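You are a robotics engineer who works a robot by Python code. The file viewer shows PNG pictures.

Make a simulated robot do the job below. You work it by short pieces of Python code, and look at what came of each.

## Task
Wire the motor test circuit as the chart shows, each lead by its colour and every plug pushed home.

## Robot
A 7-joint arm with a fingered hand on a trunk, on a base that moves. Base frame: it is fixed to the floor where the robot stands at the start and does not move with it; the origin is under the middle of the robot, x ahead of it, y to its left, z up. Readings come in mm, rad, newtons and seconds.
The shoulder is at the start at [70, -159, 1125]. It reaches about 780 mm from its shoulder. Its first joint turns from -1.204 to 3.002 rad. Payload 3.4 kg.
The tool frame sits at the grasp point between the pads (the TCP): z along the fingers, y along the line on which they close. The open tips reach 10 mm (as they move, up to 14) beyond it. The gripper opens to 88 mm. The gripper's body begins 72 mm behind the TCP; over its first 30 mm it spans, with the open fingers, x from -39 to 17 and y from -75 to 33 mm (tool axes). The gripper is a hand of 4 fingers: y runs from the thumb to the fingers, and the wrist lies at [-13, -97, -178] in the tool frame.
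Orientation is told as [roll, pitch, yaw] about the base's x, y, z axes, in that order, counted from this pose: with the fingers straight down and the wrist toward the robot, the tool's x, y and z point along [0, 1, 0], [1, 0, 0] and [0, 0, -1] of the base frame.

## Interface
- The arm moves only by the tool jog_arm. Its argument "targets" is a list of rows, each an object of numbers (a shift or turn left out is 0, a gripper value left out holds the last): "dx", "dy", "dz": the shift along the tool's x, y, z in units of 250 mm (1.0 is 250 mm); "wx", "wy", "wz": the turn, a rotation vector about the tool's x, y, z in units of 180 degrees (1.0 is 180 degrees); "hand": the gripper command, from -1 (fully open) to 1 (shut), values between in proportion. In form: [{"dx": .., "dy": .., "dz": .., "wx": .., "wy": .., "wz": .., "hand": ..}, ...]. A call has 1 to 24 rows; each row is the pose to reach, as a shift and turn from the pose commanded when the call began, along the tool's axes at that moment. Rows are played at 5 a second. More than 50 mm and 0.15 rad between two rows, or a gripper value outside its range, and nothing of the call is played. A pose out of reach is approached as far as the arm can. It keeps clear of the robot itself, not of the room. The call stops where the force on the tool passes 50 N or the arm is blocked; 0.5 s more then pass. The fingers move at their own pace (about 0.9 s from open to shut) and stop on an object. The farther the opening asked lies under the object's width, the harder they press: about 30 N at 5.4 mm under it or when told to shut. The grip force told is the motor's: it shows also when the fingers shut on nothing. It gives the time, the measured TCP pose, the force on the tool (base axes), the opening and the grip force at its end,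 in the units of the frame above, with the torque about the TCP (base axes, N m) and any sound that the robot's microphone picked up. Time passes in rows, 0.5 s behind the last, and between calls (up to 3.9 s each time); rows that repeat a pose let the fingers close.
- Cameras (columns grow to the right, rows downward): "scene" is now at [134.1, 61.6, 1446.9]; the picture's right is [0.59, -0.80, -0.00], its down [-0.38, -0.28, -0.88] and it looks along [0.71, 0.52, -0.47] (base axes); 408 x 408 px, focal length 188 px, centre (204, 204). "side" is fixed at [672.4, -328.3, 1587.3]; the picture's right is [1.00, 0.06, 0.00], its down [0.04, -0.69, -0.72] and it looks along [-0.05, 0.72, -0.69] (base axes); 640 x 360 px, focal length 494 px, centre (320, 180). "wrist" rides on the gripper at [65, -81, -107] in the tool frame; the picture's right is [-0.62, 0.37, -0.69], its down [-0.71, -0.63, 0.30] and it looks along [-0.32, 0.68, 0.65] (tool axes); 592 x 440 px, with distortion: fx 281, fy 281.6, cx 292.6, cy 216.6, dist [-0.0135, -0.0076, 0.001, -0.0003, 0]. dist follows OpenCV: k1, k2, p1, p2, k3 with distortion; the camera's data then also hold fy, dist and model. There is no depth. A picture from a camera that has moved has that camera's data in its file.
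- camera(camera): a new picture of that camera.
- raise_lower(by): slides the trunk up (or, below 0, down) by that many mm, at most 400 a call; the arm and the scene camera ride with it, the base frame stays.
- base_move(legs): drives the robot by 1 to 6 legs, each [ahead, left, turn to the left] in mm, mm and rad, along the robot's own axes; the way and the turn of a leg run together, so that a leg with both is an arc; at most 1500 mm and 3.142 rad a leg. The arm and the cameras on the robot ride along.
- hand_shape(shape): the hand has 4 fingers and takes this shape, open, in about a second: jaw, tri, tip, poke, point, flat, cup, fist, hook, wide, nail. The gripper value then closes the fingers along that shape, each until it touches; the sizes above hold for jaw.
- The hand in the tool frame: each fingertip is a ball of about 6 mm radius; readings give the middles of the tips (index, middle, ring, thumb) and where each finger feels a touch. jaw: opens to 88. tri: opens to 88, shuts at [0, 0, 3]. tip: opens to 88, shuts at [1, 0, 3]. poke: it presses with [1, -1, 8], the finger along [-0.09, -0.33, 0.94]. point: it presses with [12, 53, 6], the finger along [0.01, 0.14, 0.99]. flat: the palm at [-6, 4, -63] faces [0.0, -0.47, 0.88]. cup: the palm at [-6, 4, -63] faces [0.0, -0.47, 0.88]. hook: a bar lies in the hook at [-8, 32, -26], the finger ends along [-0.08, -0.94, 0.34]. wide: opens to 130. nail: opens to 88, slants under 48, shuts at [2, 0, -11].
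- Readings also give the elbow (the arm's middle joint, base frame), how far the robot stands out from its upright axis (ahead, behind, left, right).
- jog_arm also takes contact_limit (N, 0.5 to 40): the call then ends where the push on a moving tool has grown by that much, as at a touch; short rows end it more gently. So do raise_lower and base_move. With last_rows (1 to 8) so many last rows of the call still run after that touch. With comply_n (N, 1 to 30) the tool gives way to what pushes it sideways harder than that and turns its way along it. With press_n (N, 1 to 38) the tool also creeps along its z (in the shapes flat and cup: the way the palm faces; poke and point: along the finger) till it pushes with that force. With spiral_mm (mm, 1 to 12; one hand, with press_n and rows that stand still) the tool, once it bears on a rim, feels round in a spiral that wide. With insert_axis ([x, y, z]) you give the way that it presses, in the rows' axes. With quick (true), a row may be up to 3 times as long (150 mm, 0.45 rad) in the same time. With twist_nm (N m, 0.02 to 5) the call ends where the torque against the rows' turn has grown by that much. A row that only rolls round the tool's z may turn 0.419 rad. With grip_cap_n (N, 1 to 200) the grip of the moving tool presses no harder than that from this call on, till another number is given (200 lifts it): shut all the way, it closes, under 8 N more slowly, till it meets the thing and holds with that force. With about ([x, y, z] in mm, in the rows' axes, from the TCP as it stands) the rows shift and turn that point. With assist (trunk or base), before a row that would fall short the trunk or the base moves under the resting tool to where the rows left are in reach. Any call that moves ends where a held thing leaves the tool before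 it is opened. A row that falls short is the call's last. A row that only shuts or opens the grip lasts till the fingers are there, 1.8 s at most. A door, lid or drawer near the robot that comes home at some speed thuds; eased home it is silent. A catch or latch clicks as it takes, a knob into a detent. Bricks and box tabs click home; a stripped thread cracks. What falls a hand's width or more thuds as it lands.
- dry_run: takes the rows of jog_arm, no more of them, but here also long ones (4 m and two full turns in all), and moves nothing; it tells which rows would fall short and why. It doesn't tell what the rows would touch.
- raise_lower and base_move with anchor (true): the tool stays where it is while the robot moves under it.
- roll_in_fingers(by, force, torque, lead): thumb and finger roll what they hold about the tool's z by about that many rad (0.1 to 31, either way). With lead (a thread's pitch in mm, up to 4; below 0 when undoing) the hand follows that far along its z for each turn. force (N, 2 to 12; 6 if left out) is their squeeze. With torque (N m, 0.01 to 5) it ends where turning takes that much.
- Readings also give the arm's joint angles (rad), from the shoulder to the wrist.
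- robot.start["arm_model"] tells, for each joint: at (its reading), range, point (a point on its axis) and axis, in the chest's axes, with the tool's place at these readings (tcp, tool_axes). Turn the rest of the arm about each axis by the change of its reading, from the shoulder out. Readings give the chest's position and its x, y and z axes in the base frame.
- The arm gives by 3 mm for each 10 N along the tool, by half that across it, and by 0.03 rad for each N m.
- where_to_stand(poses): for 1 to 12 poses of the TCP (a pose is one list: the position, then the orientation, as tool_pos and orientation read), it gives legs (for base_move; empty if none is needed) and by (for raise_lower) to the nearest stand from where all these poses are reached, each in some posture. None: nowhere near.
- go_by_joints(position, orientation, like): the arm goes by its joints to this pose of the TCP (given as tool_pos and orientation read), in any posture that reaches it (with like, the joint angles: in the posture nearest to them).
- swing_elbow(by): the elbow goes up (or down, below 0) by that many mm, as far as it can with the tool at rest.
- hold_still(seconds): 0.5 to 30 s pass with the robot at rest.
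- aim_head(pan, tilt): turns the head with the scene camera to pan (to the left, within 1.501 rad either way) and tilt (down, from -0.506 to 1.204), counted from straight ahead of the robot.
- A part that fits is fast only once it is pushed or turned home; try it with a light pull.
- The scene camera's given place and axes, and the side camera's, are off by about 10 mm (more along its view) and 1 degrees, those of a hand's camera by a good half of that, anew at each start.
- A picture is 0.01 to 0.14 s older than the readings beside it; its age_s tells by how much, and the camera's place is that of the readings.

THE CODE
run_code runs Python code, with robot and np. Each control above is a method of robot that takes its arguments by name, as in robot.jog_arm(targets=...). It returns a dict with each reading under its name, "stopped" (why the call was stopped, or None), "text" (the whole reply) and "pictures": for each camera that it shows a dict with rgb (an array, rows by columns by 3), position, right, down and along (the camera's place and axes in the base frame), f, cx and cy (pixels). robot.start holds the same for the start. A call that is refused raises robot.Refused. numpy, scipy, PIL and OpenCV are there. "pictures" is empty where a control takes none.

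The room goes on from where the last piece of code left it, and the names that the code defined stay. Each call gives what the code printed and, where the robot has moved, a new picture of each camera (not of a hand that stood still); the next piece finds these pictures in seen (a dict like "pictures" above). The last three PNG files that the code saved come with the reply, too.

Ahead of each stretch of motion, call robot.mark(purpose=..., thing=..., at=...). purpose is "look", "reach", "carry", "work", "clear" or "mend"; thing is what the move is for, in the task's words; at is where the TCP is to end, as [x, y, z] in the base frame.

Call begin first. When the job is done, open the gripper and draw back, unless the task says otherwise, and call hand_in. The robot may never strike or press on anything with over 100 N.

Request:
begin()

```text
The code runs in /workdir/runs/start0.
t: 0.0
tool_pos: [294.8, 132.5, 1061.1]
orientation: [0.001, -0.001, 0.0]
wrist_force: [-0.3, -0.5, 0.5]
moment: [0.04, 0.02, 0.02]
opening: 87.6
grip_force: 0.1
shape: jaw
fingertips: [[5.4, 48.3, 2.1], [-9.0, 49.9, 3.2], [-22.5, 49.9, 0.0], [0.3, -49.5, 1.4]]
joint angles: [2.868, -0.016, 1.246, 2.128, -1.105, -0.997, 1.894]
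elbow: [151.7, -127.0, 1392.8]
trunk travel left (down, up): [-748.0, 92.0]
robot x, y, heading: [0.0, 0.7, -0.002]
stands out: [359.0, 225.0, 222.0, 222.0]
chest position: [-0.3, -0.7, 1125.5]
chest axes: [[1.0, 0.0, 0.0], [0.0, 1.0, 0.0003], [0.0, -0.0003, 1.0]]
head pan, tilt: [0.635, 0.489]
at 0 s; pictures: scene, wrist, side
```

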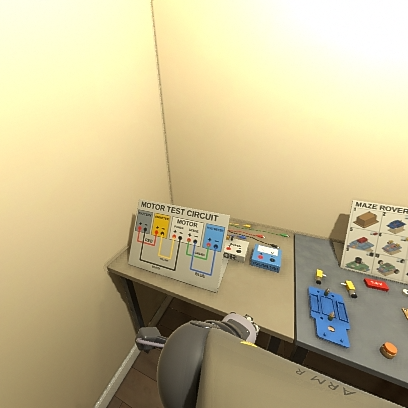

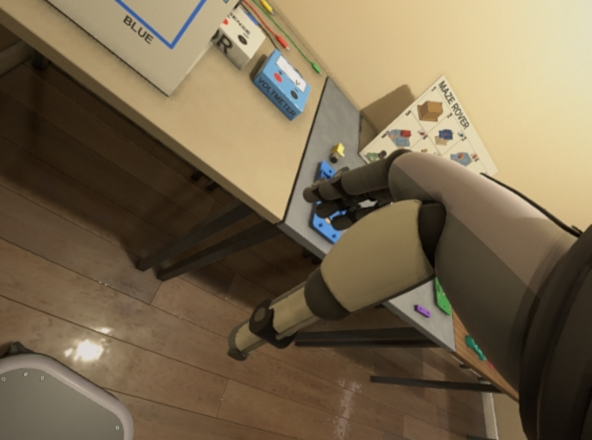

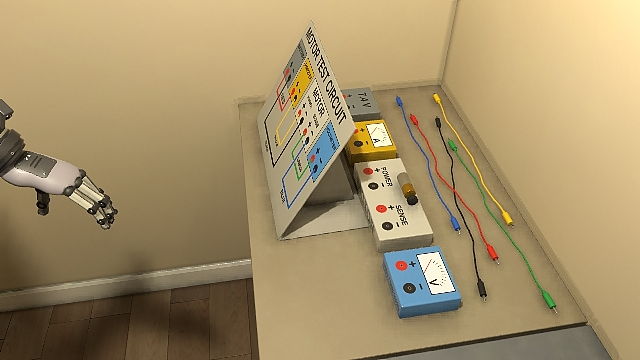

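```python
from PIL import Image
import cv2, json
print(robot.start.keys())
print(robot.start['arm_model'])
P=robot.start['pictures']
for k,v in P.items():
    print(k,{a:(b if a!='rgb' else b.shape) for a,b in v.items()})
def crop(p,box,s,name):
    im=Image.fromarray(p['rgb'] if isinstance(p,dict) else p).crop(box)
    im=im.resize((int(im.width*s),int(im.height*s)),Image.BICUBIC); im.save(name)
crop(P['scene'],(110,185,300,305),6,'a.png')
crop(P['side'],(240,10,600,350),3.5,'b.png')
```

```text
dict_keys(['stopped', 'text', 't', 'tool_pos', 'orientation', 'wrist_force', 'moment', 'opening', 'grip_force', 'shape', 'fingertips', 'joint angles', 'elbow', 'trunk travel left (down, up)', 'robot x, y, heading', 'stands out', 'chest position', 'chest axes', 'head pan, tilt', 'pictures', 'arm_model'])
{'at': [2.86827, -0.01571, 1.24704, 2.12721, -1.10567, -0.99711, 1.89351], 'range': [[-1.15192, 2.96706], [-0.40143, 2.56563], [-2.56563, 2.56563], [0.03491, 2.51327], [-2.86234, 2.86234], [-2.00713, 2.00713], [-3.00197, 3.00197]], 'point': [[70.0, -91.8, 0.3], [70.0, -158.5, 0.3], [92.7, -157.1, 81.1], [154.1, -126.9, 266.7], [175.9, -37.7, 233.0], [198.6, 120.6, 115.0], [231.7, 120.5, 71.1]], 'axis': [[0.0, -1.0, 0.0003], [0.9629, -0.0001, -0.2699], [0.2698, 0.016, 0.9628], [-0.9142, 0.3182, 0.2509], [0.1143, 0.7964, -0.5938], [0.7576, 0.3168, 0.5707], [0.6018, -0.0004, -0.7987]], 'slides': [False, False, False, False, False, False, False], 'tcp': [295.5, 133.1, -62.8], 'tool_axes': [[0.0005, 1.0, -0.0001], [1.0, -0.0005, 0.0], [0.0, -0.0001, -1.0]]}
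scene {'position': array([ 134.1,   61.6, 1446.9]), 'right': array([ 5.934e-01, -8.049e-01, -2.000e-04]), 'down': array([-0.378 , -0.2784, -0.8829]), 'along': array([ 0.7106,  0.524 , -0.4695]), 'f': 188.2, 'cx': 204.0, 'cy': 204.0, 'age_s': 0.047, 'rgb': (408, 408, 3)}
wrist {'position': array([ 213.9,  197. , 1169.3]), 'right': array([ 0.3676, -0.621 ,  0.6922]), 'down': array([-0.6304, -0.7136, -0.3055]), 'along': array([ 0.6838, -0.3241, -0.6538]), 'f': 281.0, 'cx': 292.6, 'cy': 216.6, 'fy': 281.6, 'dist': array([-0.0135, -0.0076,  0.001 , -0.0003,  0.    ]), 'model': 'radial', 'age_s': 0.04, 'rgb': (440, 592, 3)}
side {'position': array([ 672.4, -328.3, 1587.3]), 'right': array([0.9979, 0.0648, 0.    ]), 'down': array([ 0.0446, -0.6875, -0.7248]), 'along': array([-0.047 ,  0.7233, -0.6889]), 'f': 494.5, 'cx': 320.0, 'cy': 180.0, 'age_s': 0.069, 'rgb': (360, 640, 3)}
at 0 s; pictures: a.png, b.png
```

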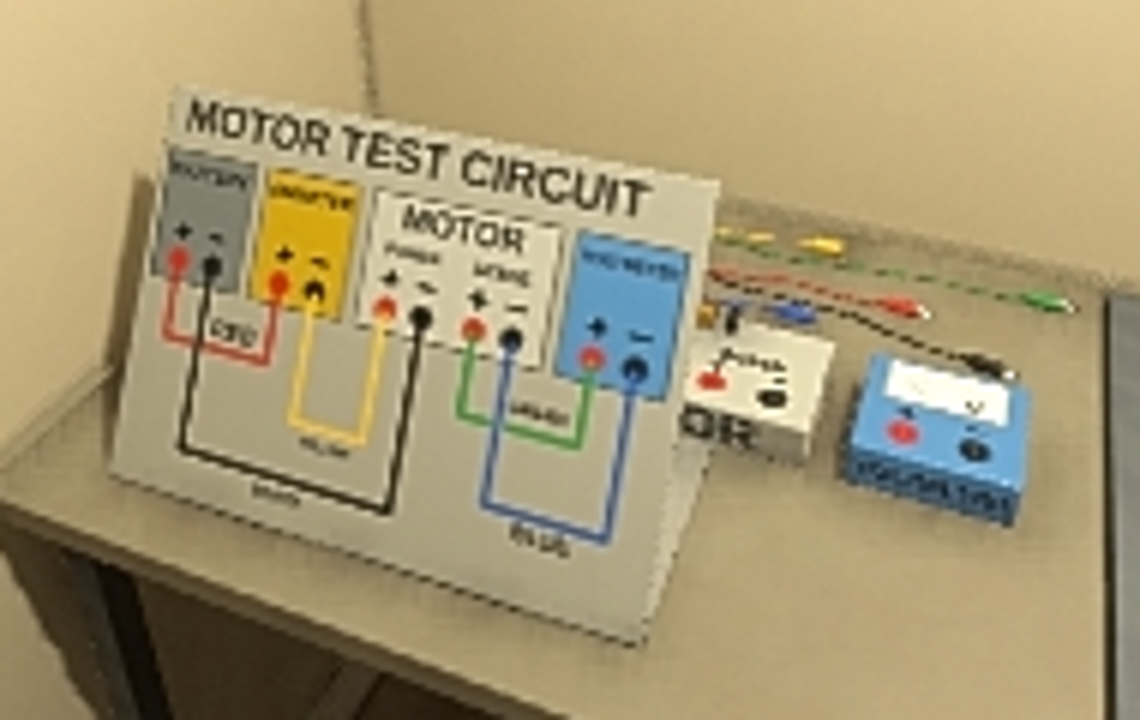

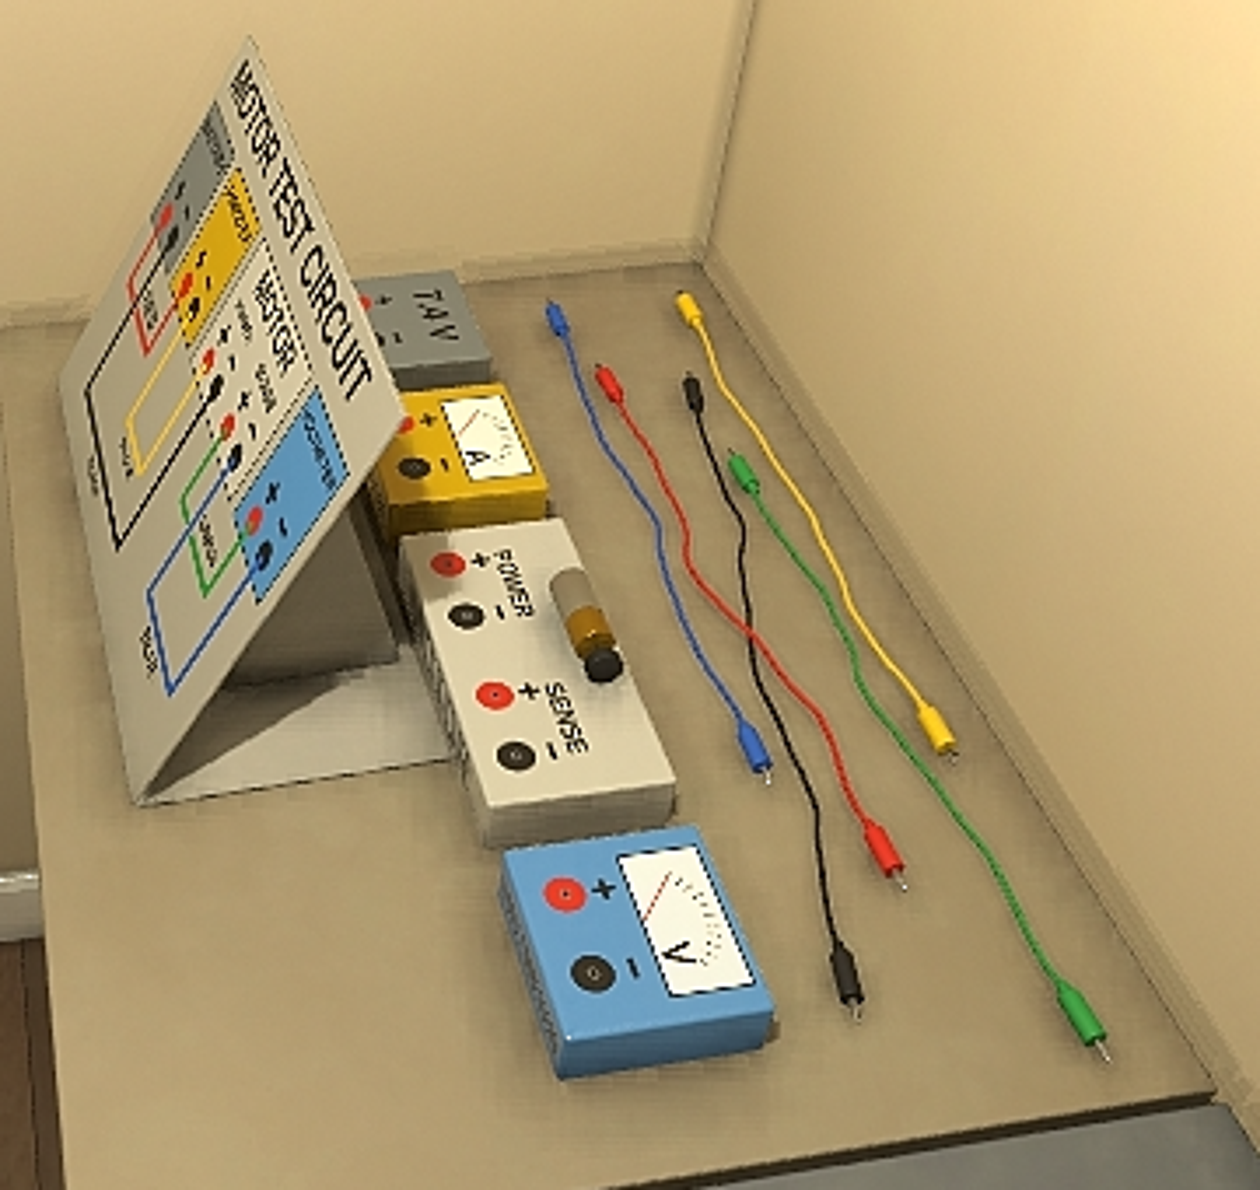

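```python
np.set_printoptions(precision=2,suppress=True,linewidth=160)
def ray(p,uv):
    u,v=uv
    if 'dist' in p:
        K=np.array([[p['f'],0,p['cx']],[0,p['fy'],p['cy']],[0,0,1]])
        x,y=cv2.undistortPoints(np.array([[[u,v]]],float),K,np.array(p['dist']))[0,0]
    else:
        x=(u-p['cx'])/p['f'];y=(v-p['cy'])/p['f']
    d=p['along']+x*p['right']+y*p['down']
    return np.array(p['position'],float),d/np.linalg.norm(d)
def proj(p,X):
    X=np.atleast_2d(np.array(X,float))-p['position']
    c=np.stack([X@p['right'],X@p['down'],X@p['along']],1)
    if 'dist' in p:
        K=np.array([[p['f'],0,p['cx']],[0,p['fy'],p['cy']],[0,0,1]])
        r=cv2.projectPoints(c,np.zeros(3),np.zeros(3),K,np.array(p['dist']))[0][:,0]
    else:
        r=np.stack([p['cx']+p['f']*c[:,0]/c[:,2],p['cy']+p['f']*c[:,1]/c[:,2]],1)
    return r[0] if len(r)==1 else r
def tri(*obs):
    A=np.zeros((3,3));b=np.zeros(3);rs=[]
    for p,uv in obs:
        o,d=ray(p,uv);M=np.eye(3)-np.outer(d,d);A+=M;b+=M@o;rs.append((o,M))
    X=np.linalg.solve(A,b)
    return X,np.array([np.linalg.norm(M@(X-o)) for o,M in rs])
def onz(p,uv,z):
    o,d=ray(p,uv);return o+d*(z-o[2])/d[2]
sc=lambda u,v:(110+u/6,185+v/6)
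sd=lambda u,v:(240+u/3.5,10+v/3.5)
pairs={'V+':((903,433),(564,894)),'V-':((975,449),(592,973)),'S+':((711,381),(494,694)),'S-':((772,398),(516,755)),
'chartTR':((720,182),(406,415)),'chartTL':((174,88),(250,37)),'chartBR':((643,645),(137,803)),'chartBL':((108,472),(58,385)),
'greenR':((1045,302),(1080,1015)),'blackR':((988,364),(847,977)),'redR':((898,306),(884,848)),'blueR':((795,314),(754,748)),'yelR':((822,245),(936,730)),'deskcorner':((1108,293),(1213,1093))}
for k,(a,b) in pairs.items():
    print(k,*tri((P['scene'],sc(*a)),(P['side'],sd(*b))))
r=robot.camera(camera='side'); print(r.keys(), r['text'])
```

```text
V+ [785.65 231.12 847.5 ] [0.35 0.35]
V- [797.   181.66 850.45] [1.16 1.16]
S+ [752.62 374.4  845.99] [0.26 0.26]
S- [763.76 327.19 846.15] [0.03 0.03]
chartTR [ 690.22  347.56 1069.03] [0.29 0.29]
chartTL [ 581.08  764.61 1058.29] [1.71 1.71]
chartBR [547.84 305.   811.47] [1.6 1.6]
chartBL [436.43 716.62 801.24] [0.37 0.37]
greenR [1053.27  197.69  815.49] [2.32 2.32]
blackR [936.28 211.54 817.37] [1.92 1.92]
redR [973.95 304.14 811.69] [2.17 2.17]
blueR [910.72 375.56 810.21] [1.4 1.4]
yelR [1023.84  400.98  809.33] [3.61 3.61]
deskcorner [1108.18  156.77  812.13] [0.93 0.93]
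dict_keys(['stopped', 'text', 'taken', 'pictures']) taken
at 0 s; pictures: none, as the robot has not moved
```

```python
def avg(cam,n=8):
    ps=[robot.camera(camera=cam)['pictures'][cam] for _ in range(n)]
    p=dict(ps[-1]); p['rgb']=np.clip(np.mean([q['rgb'].astype(float) for q in ps],0)+.5,0,255).astype(np.uint8)
    return p
S0=avg('side'); C0=avg('scene'); W0=avg('wrist')
print(np.abs(S0['rgb'].astype(int)-P['side']['rgb']).mean())
ang=np.arctan2(0.253,0.967)
nA=np.array([np.cos(ang),np.sin(ang),0]); nB=np.array([-np.sin(ang),np.cos(ang),0]); nZ=np.array([0,0,1.])
RD=np.stack([nA,nB,nZ],1)
toD=lambda X:np.array(X)@RD
toW=lambda X:np.array(X)@RD.T
pts={'deskFL':((0,330),808),'deskFRish':((66,1188),808),'deskBL':((705,262),808),'deskBR':((1213,1093),808),
'chartBR':((137,803),808),'chartBL':((58,385),808),'baseBackR':((447,760),808),'strutR':((397,662),811),
'B+':((362,301),846),'A+':((403,424),846),'A-':((414,467),846),'P+':((447,564),846),'P-':((465,616),846),'S+':((494,694),846),'S-':((516,755),846),'V+':((564,894),846),'V-':((592,973),846),
'batBL':((455,270),846),'batBR':((490,361),846),'amBL':((502,384),846),'amBR':((545,487),846),'moBL':((562,518),846),'moBR':((672,784),846),'moFR':((482,808),846),'moFL':((400,536),846),'voBL':((695,826),846),'voBR':((772,1010),846),'voFR':((562,1042),846),
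'blueL':((557,318),814),'blueR':((754,748),814),'redL':((609,383),814),'redR':((884,848),814),'blackL':((693,392),814),'blackR':((847,977),814),'greenL':((741,470),814),'greenR':((1080,1015),814),'yelL':((689,308),814),'yelR':((936,730),814)}
for k,(uv,z) in pts.items(): print(k,toD(onz(P['side'],sd(*uv),z)))
crop(S0,(420,215,580,330),8,'a.png'); crop(S0,(330,75,470,215),8,'b.png'); crop(W0,(200,130,480,380),4,'c.png')
```

```text
0.6114453125
deskFL [565.8  652.89 808.  ]
deskFRish [543.6  -69.26 808.  ]
deskBL [1140.24  639.99  808.  ]
deskBR [1113.79 -127.74  808.  ]
chartBR [608.34 160.98 808.  ]
chartBL [603.14 573.04 808.  ]
baseBackR [793.45 158.7  808.  ]
strutR [782.78 240.49 811.  ]
B+ [837.78 583.37 846.  ]
A+ [831.98 430.85 846.  ]
A- [827.97 383.8  846.  ]
P+ [824.79 285.87 846.  ]
P- [823.43 238.03 846.  ]
S+ [822.69 171.4  846.  ]
S- [821.78 123.38 846.  ]
V+ [818.82  25.42 846.  ]
V- [817.67 -24.33 846.  ]
batBL [918.02 611.09 846.  ]
batBR [911.68 490.78 846.  ]
amBL [912.42 462.37 846.  ]
amBR [908.42 346.9  846.  ]
moBL [909.92 314.62 846.  ]
moBR [901.06  86.25 846.  ]
moFR [792.33  89.76 846.  ]
moFL [801.94 317.5  846.  ]
voBL [902.9   55.53 846.  ]
voBR [898.51 -62.05 846.  ]
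voFR [790.6  -59.65 846.  ]
blueL [993.52 577.88 814.  ]
blueR [972.99 128.23 814.  ]
redL [1005.87  489.45  814.  ]
redR [1016.01   43.88  814.  ]
blackL [1063.28  467.05  814.  ]
blackR [959.46 -32.19 814.  ]
greenL [1063.75  374.62  814.  ]
greenR [1067.87  -76.71  814.  ]
yelL [1099.51  571.34  814.  ]
yelR [1085.61  121.04  814.  ]
at 0 s; pictures: a.png, b.png, c.png
```

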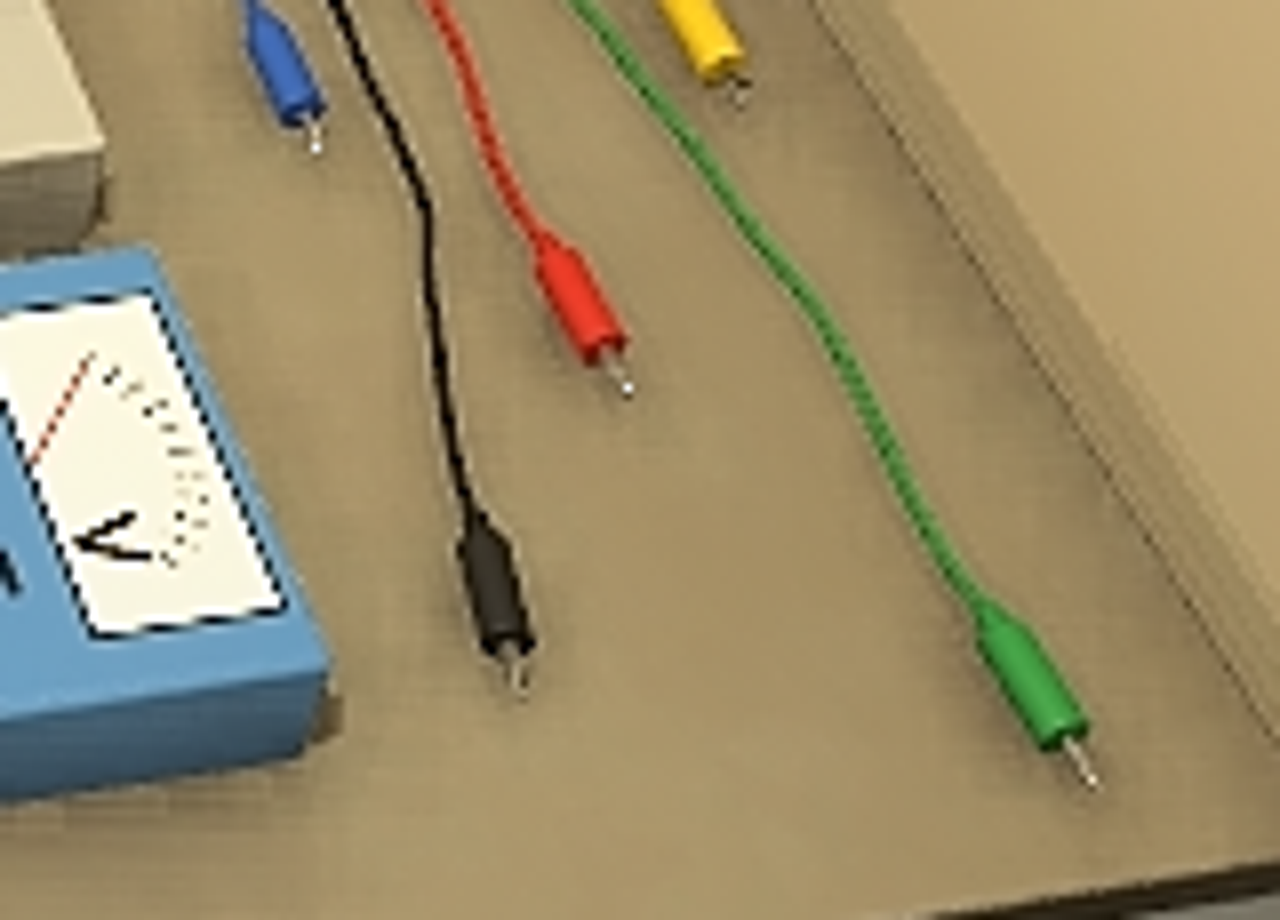

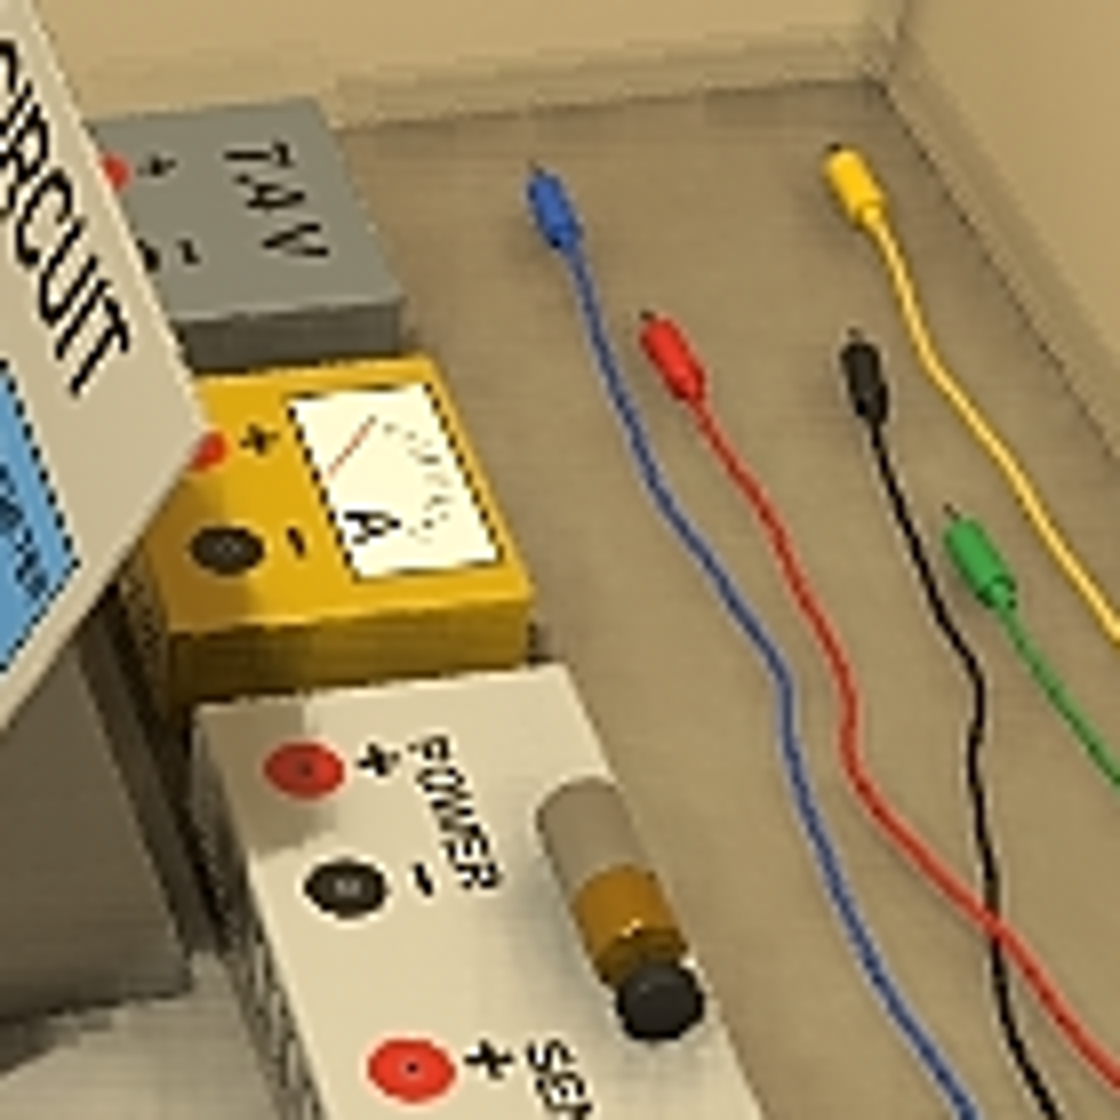

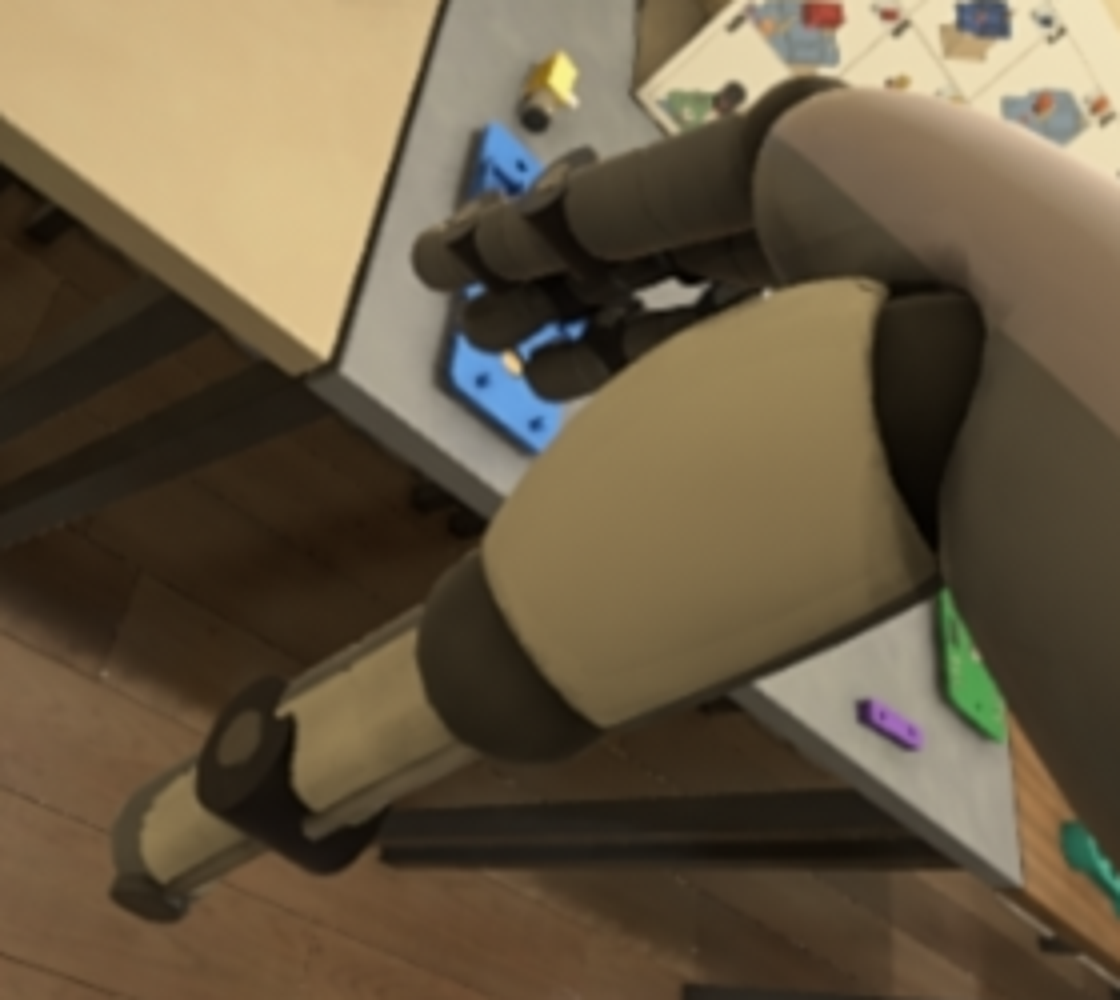

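```python
from scipy.spatial.transform import Rotation as Rot
from scipy.optimize import least_squares, minimize
AM=robot.start['arm_model']
q0=np.array(AM['at']); JP=np.array(AM['point'],float); JA=np.array(AM['axis'],float); JA/=np.linalg.norm(JA,axis=1)[:,None]
QL=np.array(AM['range'])
R0=np.array([[0,1,0],[1,0,0],[0,0,-1.]]).T
def o2R(o): return Rot.from_euler('xyz',o).as_matrix()@R0
def R2o(R): return Rot.from_matrix(R@R0.T).as_euler('xyz')
def rodr(a,t):
    K=np.array([[0,-a[2],a[1]],[a[2],0,-a[0]],[-a[1],a[0],0]]);return np.eye(3)+np.sin(t)*K+(1-np.cos(t))*K@K
TA=np.array(AM['tool_axes']).T; U_,_,V_=np.linalg.svd(TA); TA=U_@V_
def fk(q,chest):
    # chest=(x,y,z,heading) in base frame
    R=rodr(nZ,chest[3]); t=np.array(chest[:3],float); pts=[];ax=[]
    for i in range(7):
        pts.append(R@JP[i]+t); ax.append(R@JA[i])
        Ri=rodr(JA[i],q[i]-q0[i]); t=t+R@(JP[i]-Ri@JP[i]); R=R@Ri
    return R@np.array(AM['tcp'])+t,R@TA,np.array(pts),np.array(ax)
def chest_of(r):
    ca=np.array(r['chest axes']); return np.array([*r['chest position'],np.arctan2(ca[0][1],ca[0][0])])
p,R,pts,ax=fk(q0,chest_of(robot.start)); print(p,R,pts,sep='\n')
for i in range(6):
    n=np.cross(ax[i],ax[i+1]); print(i,'dist',(pts[i+1]-pts[i])@n/np.linalg.norm(n),'dot',ax[i]@ax[i+1])
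print(fk(np.zeros(7),[0,0,0,0]))
print(proj(S0,pts), proj(C0,pts))
crop(S0,(0,70,160,260),6,'a.png'); crop(C0,(100,270,408,408),4,'b.png')
print(robot.dry_run(targets=[{'dz':-0.2}]))
```

```text
[ 295.2  132.4 1062.7]
[[ 0.  1. -0.]
 [ 1. -0. -0.]
 [-0.  0. -1.]]
[[  69.7  -92.5 1125.8]
 [  69.7 -159.2 1125.8]
 [  92.4 -157.8 1206.6]
 [ 153.8 -127.6 1392.2]
 [ 175.6  -38.4 1358.5]
 [ 198.3  119.9 1240.5]
 [ 231.4  119.8 1196.6]]
0 dist -0.019267412053630965 dot 1.9029785725799894e-05
1 dist -0.05699802036265519 dot -7.089807476354185e-05
2 dist -28.541744001166524 dot 6.560014534265146e-06
3 dist -28.57950410282438 dot -6.300379347640866e-05
4 dist -0.02905657638644675 dot 1.1540378655027714e-05
5 dist -0.07967714758246362 dot -2.1128905745619133e-05
(array([  40.38, -146.  , -771.95]), array([[ 0. ,  0.8, -0.6],
       [ 1. , -0. , -0. ],
       [-0. , -0.6, -0.8]]), array([[  70.  ,  -91.8 ,    0.3 ],
       [  69.99, -158.5 ,    0.34],
       [  69.95, -158.47,  -83.6 ],
       [  41.43, -158.48, -279.35],
       [  70.02, -158.51, -372.89],
       [  70.07, -158.59, -571.63],
       [  69.99, -158.6 , -626.61]]), array([[ 0., -1.,  0.],
       [-1., -0., -0.],
       [ 0., -0., -1.],
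       [-0.,  1., -0.],
       [ 0., -0., -1.],
       [-0., -1.,  0.],
       [ 0., -0., -1.]]))
[[-240.85  319.22]
 [-303.16  381.95]
 [-360.02  339.12]
 [-500.8   147.95]
 [-283.76  109.58]
 [ -55.12  114.18]
 [ -11.04  144.11]] [[  870.66  2926.58]
 [-2249.65 -6288.5 ]
 [ -695.63 -1507.65]
 [ -315.04   -92.01]
 [ 1268.13  1116.99]
 [  194.44   358.12]
 [  213.48   349.61]]
{'stopped': None, 'text': 'every row is in reach\nfingertips at the last pose, as now bent (base frame): [[345.0, 138.0, 1110.0], [345.0, 124.0, 1109.0], [345.0, 110.0, 1112.0], [246.0, 133.0, 1111.0]]', 'every row is in reach': '', 'fingertips at the last pose, as now bent (base frame)': [[345.0, 138.0, 1110.0], [345.0, 124.0, 1109.0], [345.0, 110.0, 1112.0], [246.0, 133.0, 1111.0]], 'pictures': {}}
at 0 s; pictures: scene, wrist, side, a.png, b.png
```

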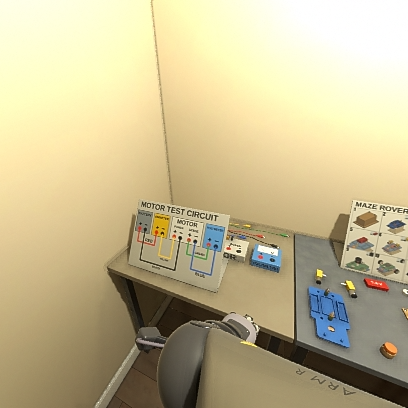

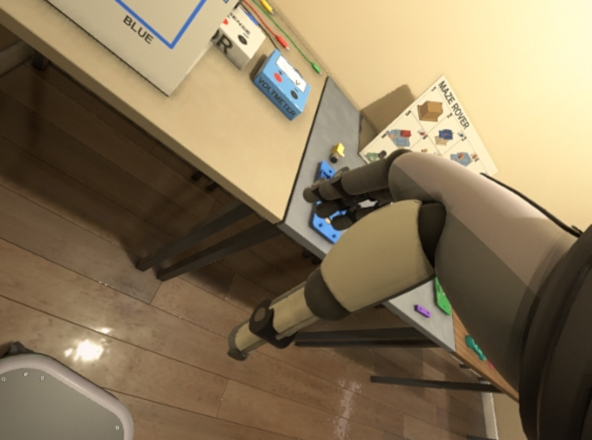

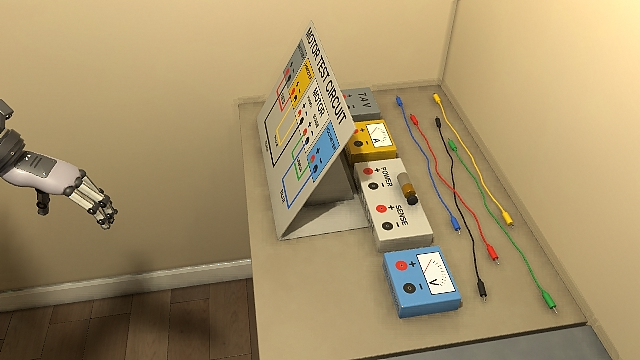

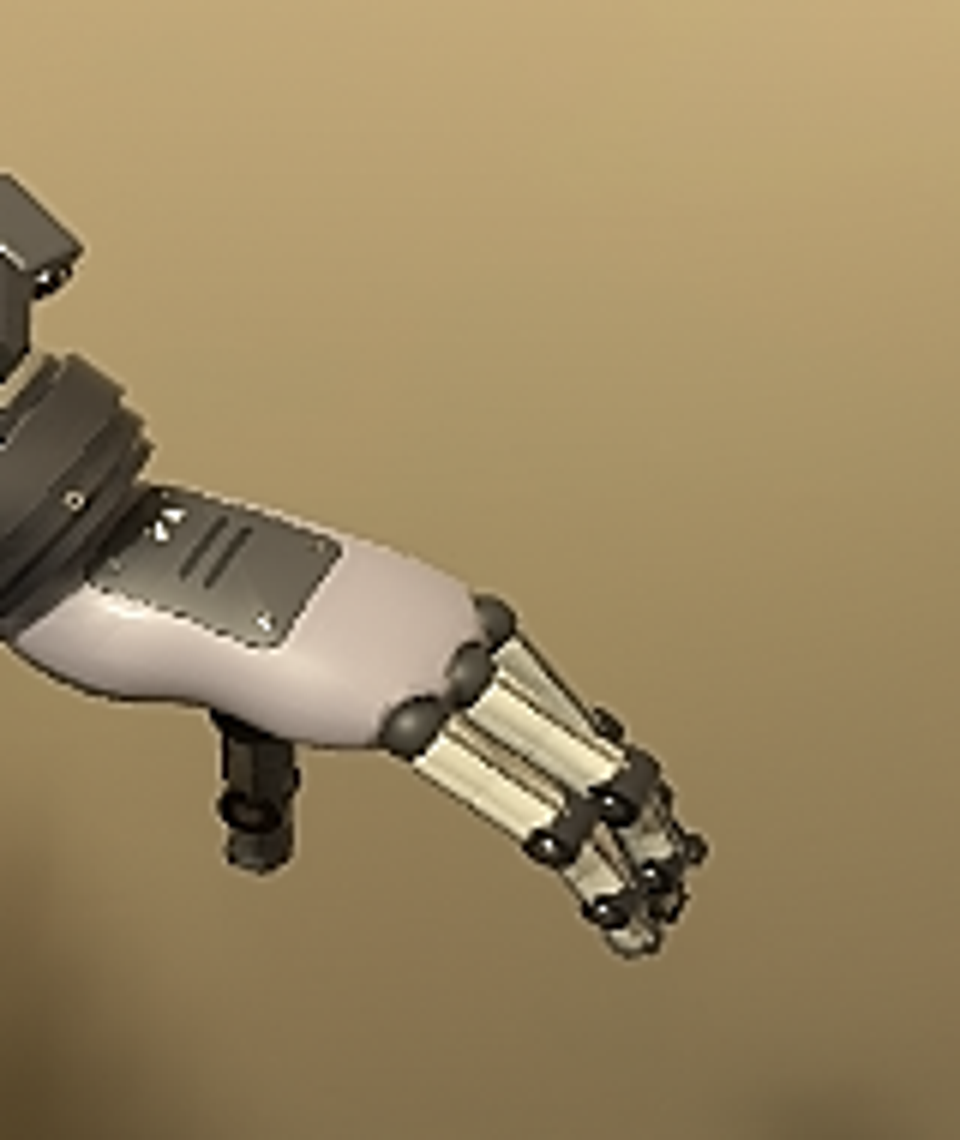

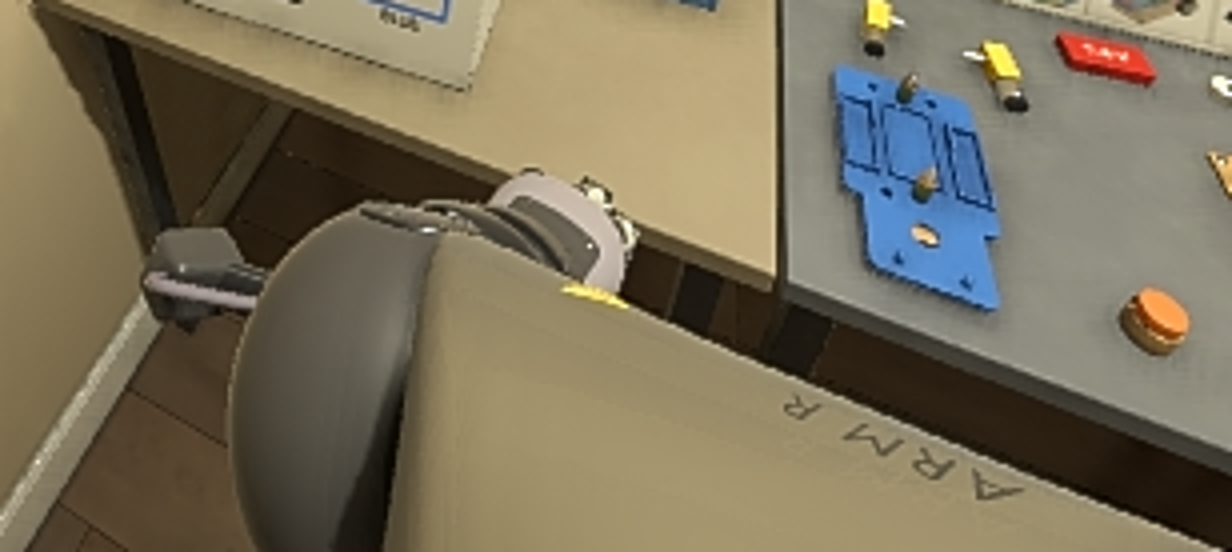

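```python
robot.mark(purpose='reach',thing='red lead plug',at=[971,300,817])
r=robot.hand_shape(shape='tip'); print(r['text'])
S1=avg('side'); W1=avg('wrist')
crop(S1,(0,110,140,250),7,'a.png'); crop(W1,(200,110,500,380),3.5,'c.png')
```

```text
t: 0.9
tool_pos: [294.7, 132.5, 1061.1]
orientation: [0.001, -0.001, 0.0]
wrist_force: [0.8, -0.9, -0.5]
moment: [-0.02, 0.0, -0.02]
opening: 88.1
grip_force: 0.1
shape: tip
fingertips: [[1.1, 48.7, 2.0], [-7.7, -3.3, -35.3], [-21.4, -5.9, -43.5], [0.3, -49.5, 1.4]]
joint angles: [2.868, -0.016, 1.246, 2.128, -1.105, -0.997, 1.894]
elbow: [151.7, -127.0, 1392.8]
trunk travel left (down, up): [-748.0, 92.0]
robot x, y, heading: [0.0, 0.7, -0.002]
stands out: [352.0, 225.0, 222.0, 222.0]
chest position: [-0.3, -0.7, 1125.5]
chest axes: [[1.0, 0.0, 0.0], [0.0, 1.0, 0.0003], [0.0, -0.0003, 1.0]]
head pan, tilt: [0.635, 0.489]
at 1 s; pictures: scene, wrist, side, a.png, c.png
```

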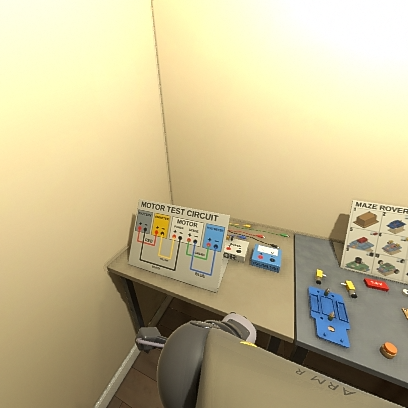

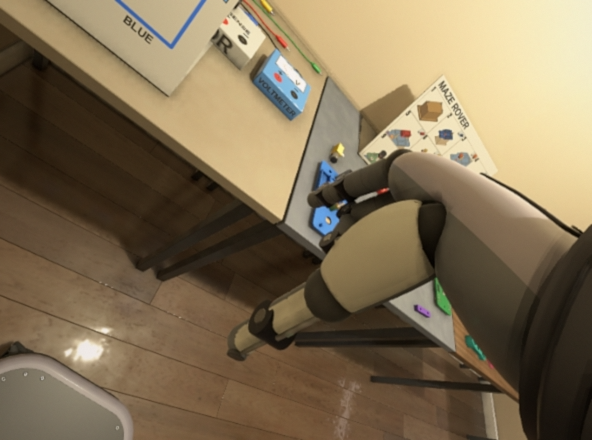

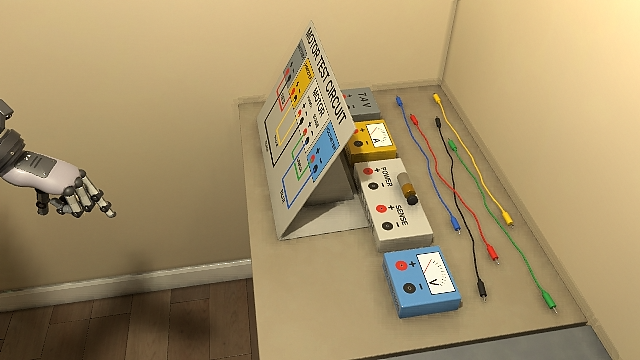

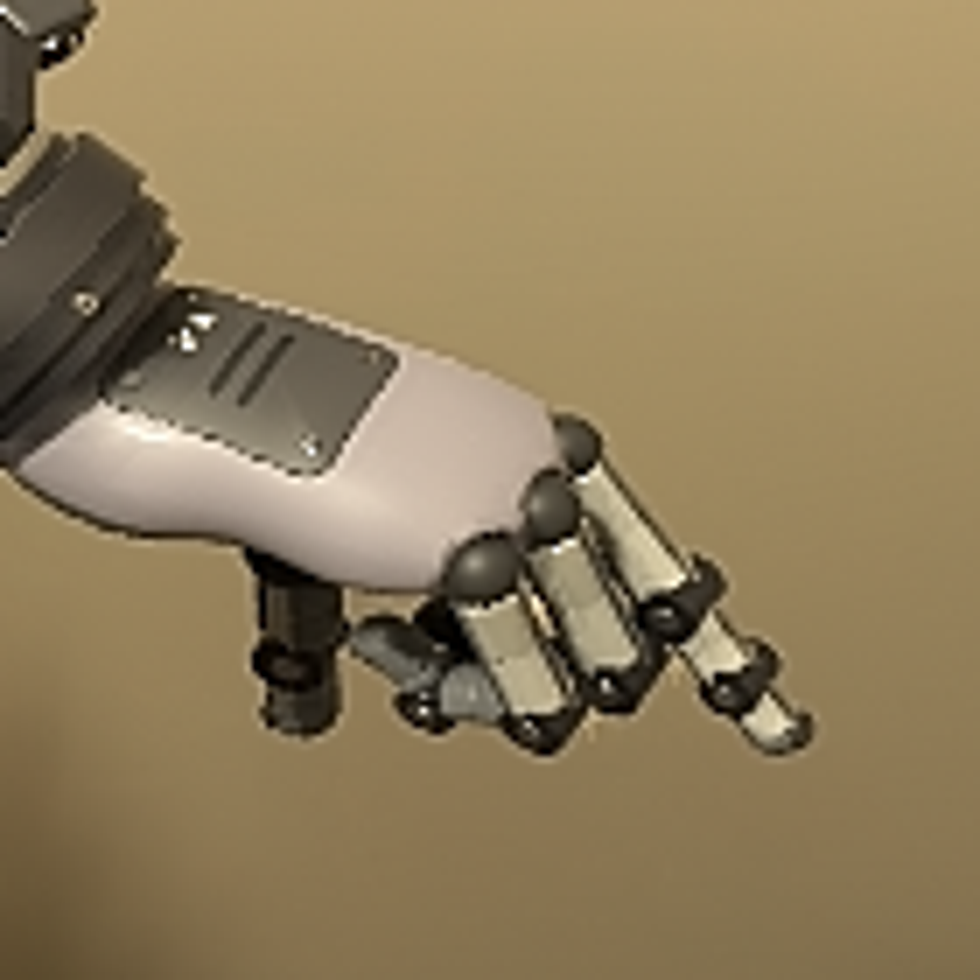

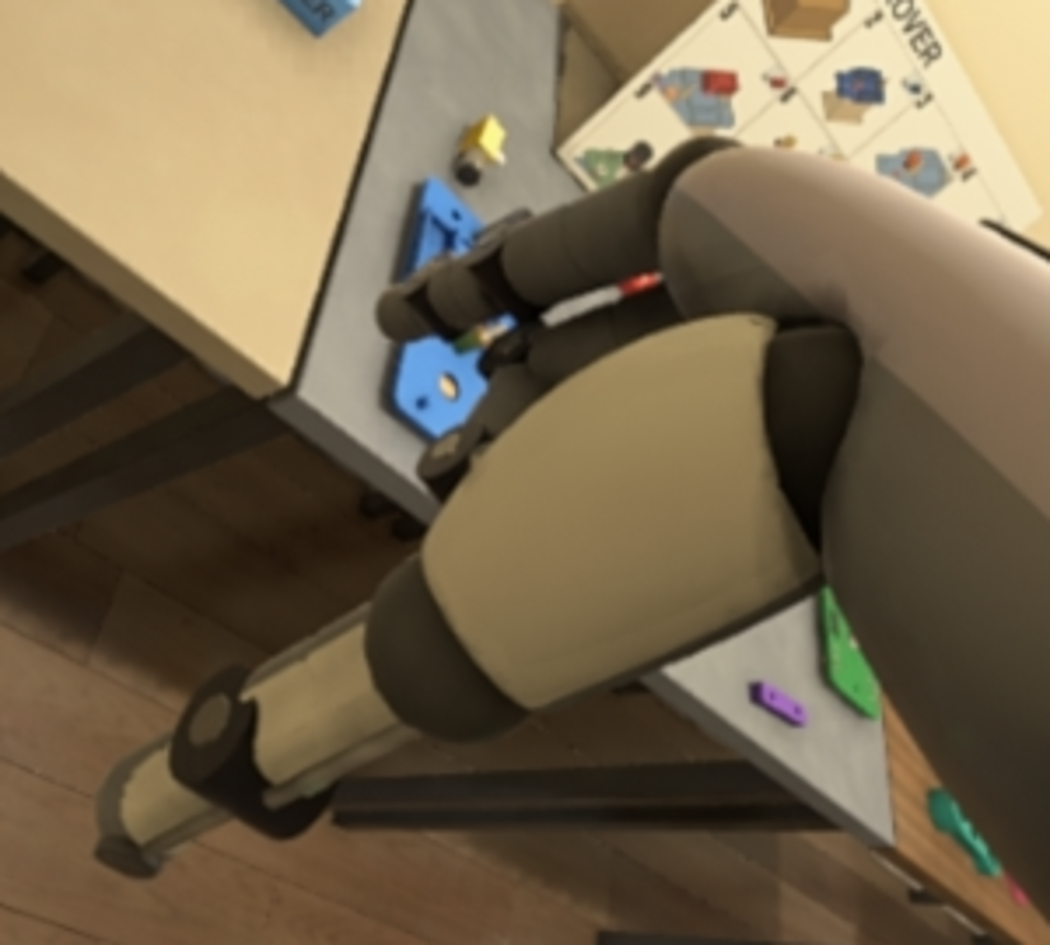

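```python
def pose(r): return np.array(r['tool_pos'],float),o2R(r['orientation'])
cur=r
p,R=pose(r); ft=np.array(r['fingertips'])
print('side proj',(proj(S1,ft@R.T+p)-[0,110])*7+3.5)
print('wrist proj',(proj(W1,ft@R.T+p)-[200,110])*3.5+1.75)
def onplane_tool(pic,uv,x,p,R):
    o,d=ray(pic,uv); o=R.T@(o-p); d=R.T@d; return o+d*(x-o[0])/d[0]
off=(proj(S1,ft@R.T+p)[[0,2,3]]-(np.array([[785,730],[375,637],[300,712]])/7+[0,110])).mean(0); print(off)
for k,uv,x in [('ringDIP',(427,712),-29),('ringPIP',(540,732),-31),('ringMCP',(485,568),-28),('midPIP',(608,690),-15),('idxPIP',(665,615),-3),('idxDIP',(722,692),-5),('thIP',(285,665),-7)]:
    print(k,onplane_tool(S1,np.array(uv)/7+[0,110]+off,x,p,R))
for k,uv,x in [('midDIP',(445,450),-1),('midPIP',(505,350),0),('thIP',(205,725),7)]:
    print(k,onplane_tool(W1,np.array(uv)/3.5+[200,110],x,p,R))
e=lambda u,v:(420+u/8-.5,215+v/8-.5)
for k,pp in {'green':[(1095,785),(1066,735),(1003,632),(980,600)],'red':[(629,390),(606,350),(560,265),(541,235)],'black':[(523,692),(509,643),(484,542),(473,508)]}.items():
    X=np.array([toD(onz(S0,e(*u),814.5)) for u in pp]); print(k,X[0],np.linalg.norm(np.diff(X,axis=0),axis=1), np.degrees(np.arctan2(*(X[0]-X[3])[[1,0]])))
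print(np.linalg.norm(onz(S0,e(1008,698),814.5)-onz(S0,e(1060,675),814.5)))
```

```text
side proj [[795.74 738.88]
 [467.31 631.88]
 [408.22 652.56]
 [329.91 717.38]]
wrist proj [[384.15 359.7 ]
 [507.03 572.8 ]
 [617.62 649.29]
 [115.13 887.97]]
[3.02 0.92]
ringDIP [-29.     2.09 -32.58]
ringPIP [-31.    24.7  -30.62]
ringMCP [-28.    27.41 -72.6 ]
midPIP [-15.    29.98 -25.74]
idxPIP [ -3.    39.77 -35.29]
idxDIP [ -5.    46.03 -15.54]
thIP [ -7.   -41.98 -19.62]
midDIP [ -1.    16.77 -23.1 ]
midPIP [  0.    36.38 -28.74]
thIP [  7.   -33.63 -11.58]
green [1067.7  -103.31  814.5 ] [12.82 27.41  8.95] -89.4927221131725
red [1014.58   16.68  814.5 ] [12.24 26.63  9.8 ] -89.6744994198405
black [953.64 -57.07 814.5 ] [12.89 27.45  9.52] -101.30596807489536
15.00496388171817
at 1 s; pictures: none, as the robot has not moved
```

```python
pz,Rz0,ptz,axz=fk(np.zeros(7),[0,0,0,0])
SH=np.array([70,-158.5,0.3]); E0=ptz[3]-ptz[1]; E0[1]=0; F0=ptz[5]-ptz[3]; F0[1]=0
WT=Rz0.T@(ptz[5]-pz); print(WT,E0,F0)
L1,L2=np.linalg.norm(E0),np.linalg.norm(F0)
qq=np.linspace(0.2,2.6,2401); dd=np.array([np.linalg.norm(E0+rodr(np.array([0,1.,0]),t)@F0) for t in qq]); print(dd[:3],dd.max(),np.linalg.norm(E0+rodr(np.array([0,1.,0]),0.035)@F0),np.linalg.norm(E0+rodr(np.array([0,1.,0]),2.127)@F0),np.linalg.norm(ptz[5]-ptz[1]),np.linalg.norm(pts[5]-pts[1]))
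```

```text
[ -12.65  -96.82 -177.86] [ -28.57    0.   -279.68] [  28.64    0.   -292.28]
[574.82 574.82 574.82] 574.8233105301324 572.8818452053781 328.0578588606056 571.9683376822381 328.01045715037804
at 1 s; pictures: none, as the robot has not moved
```

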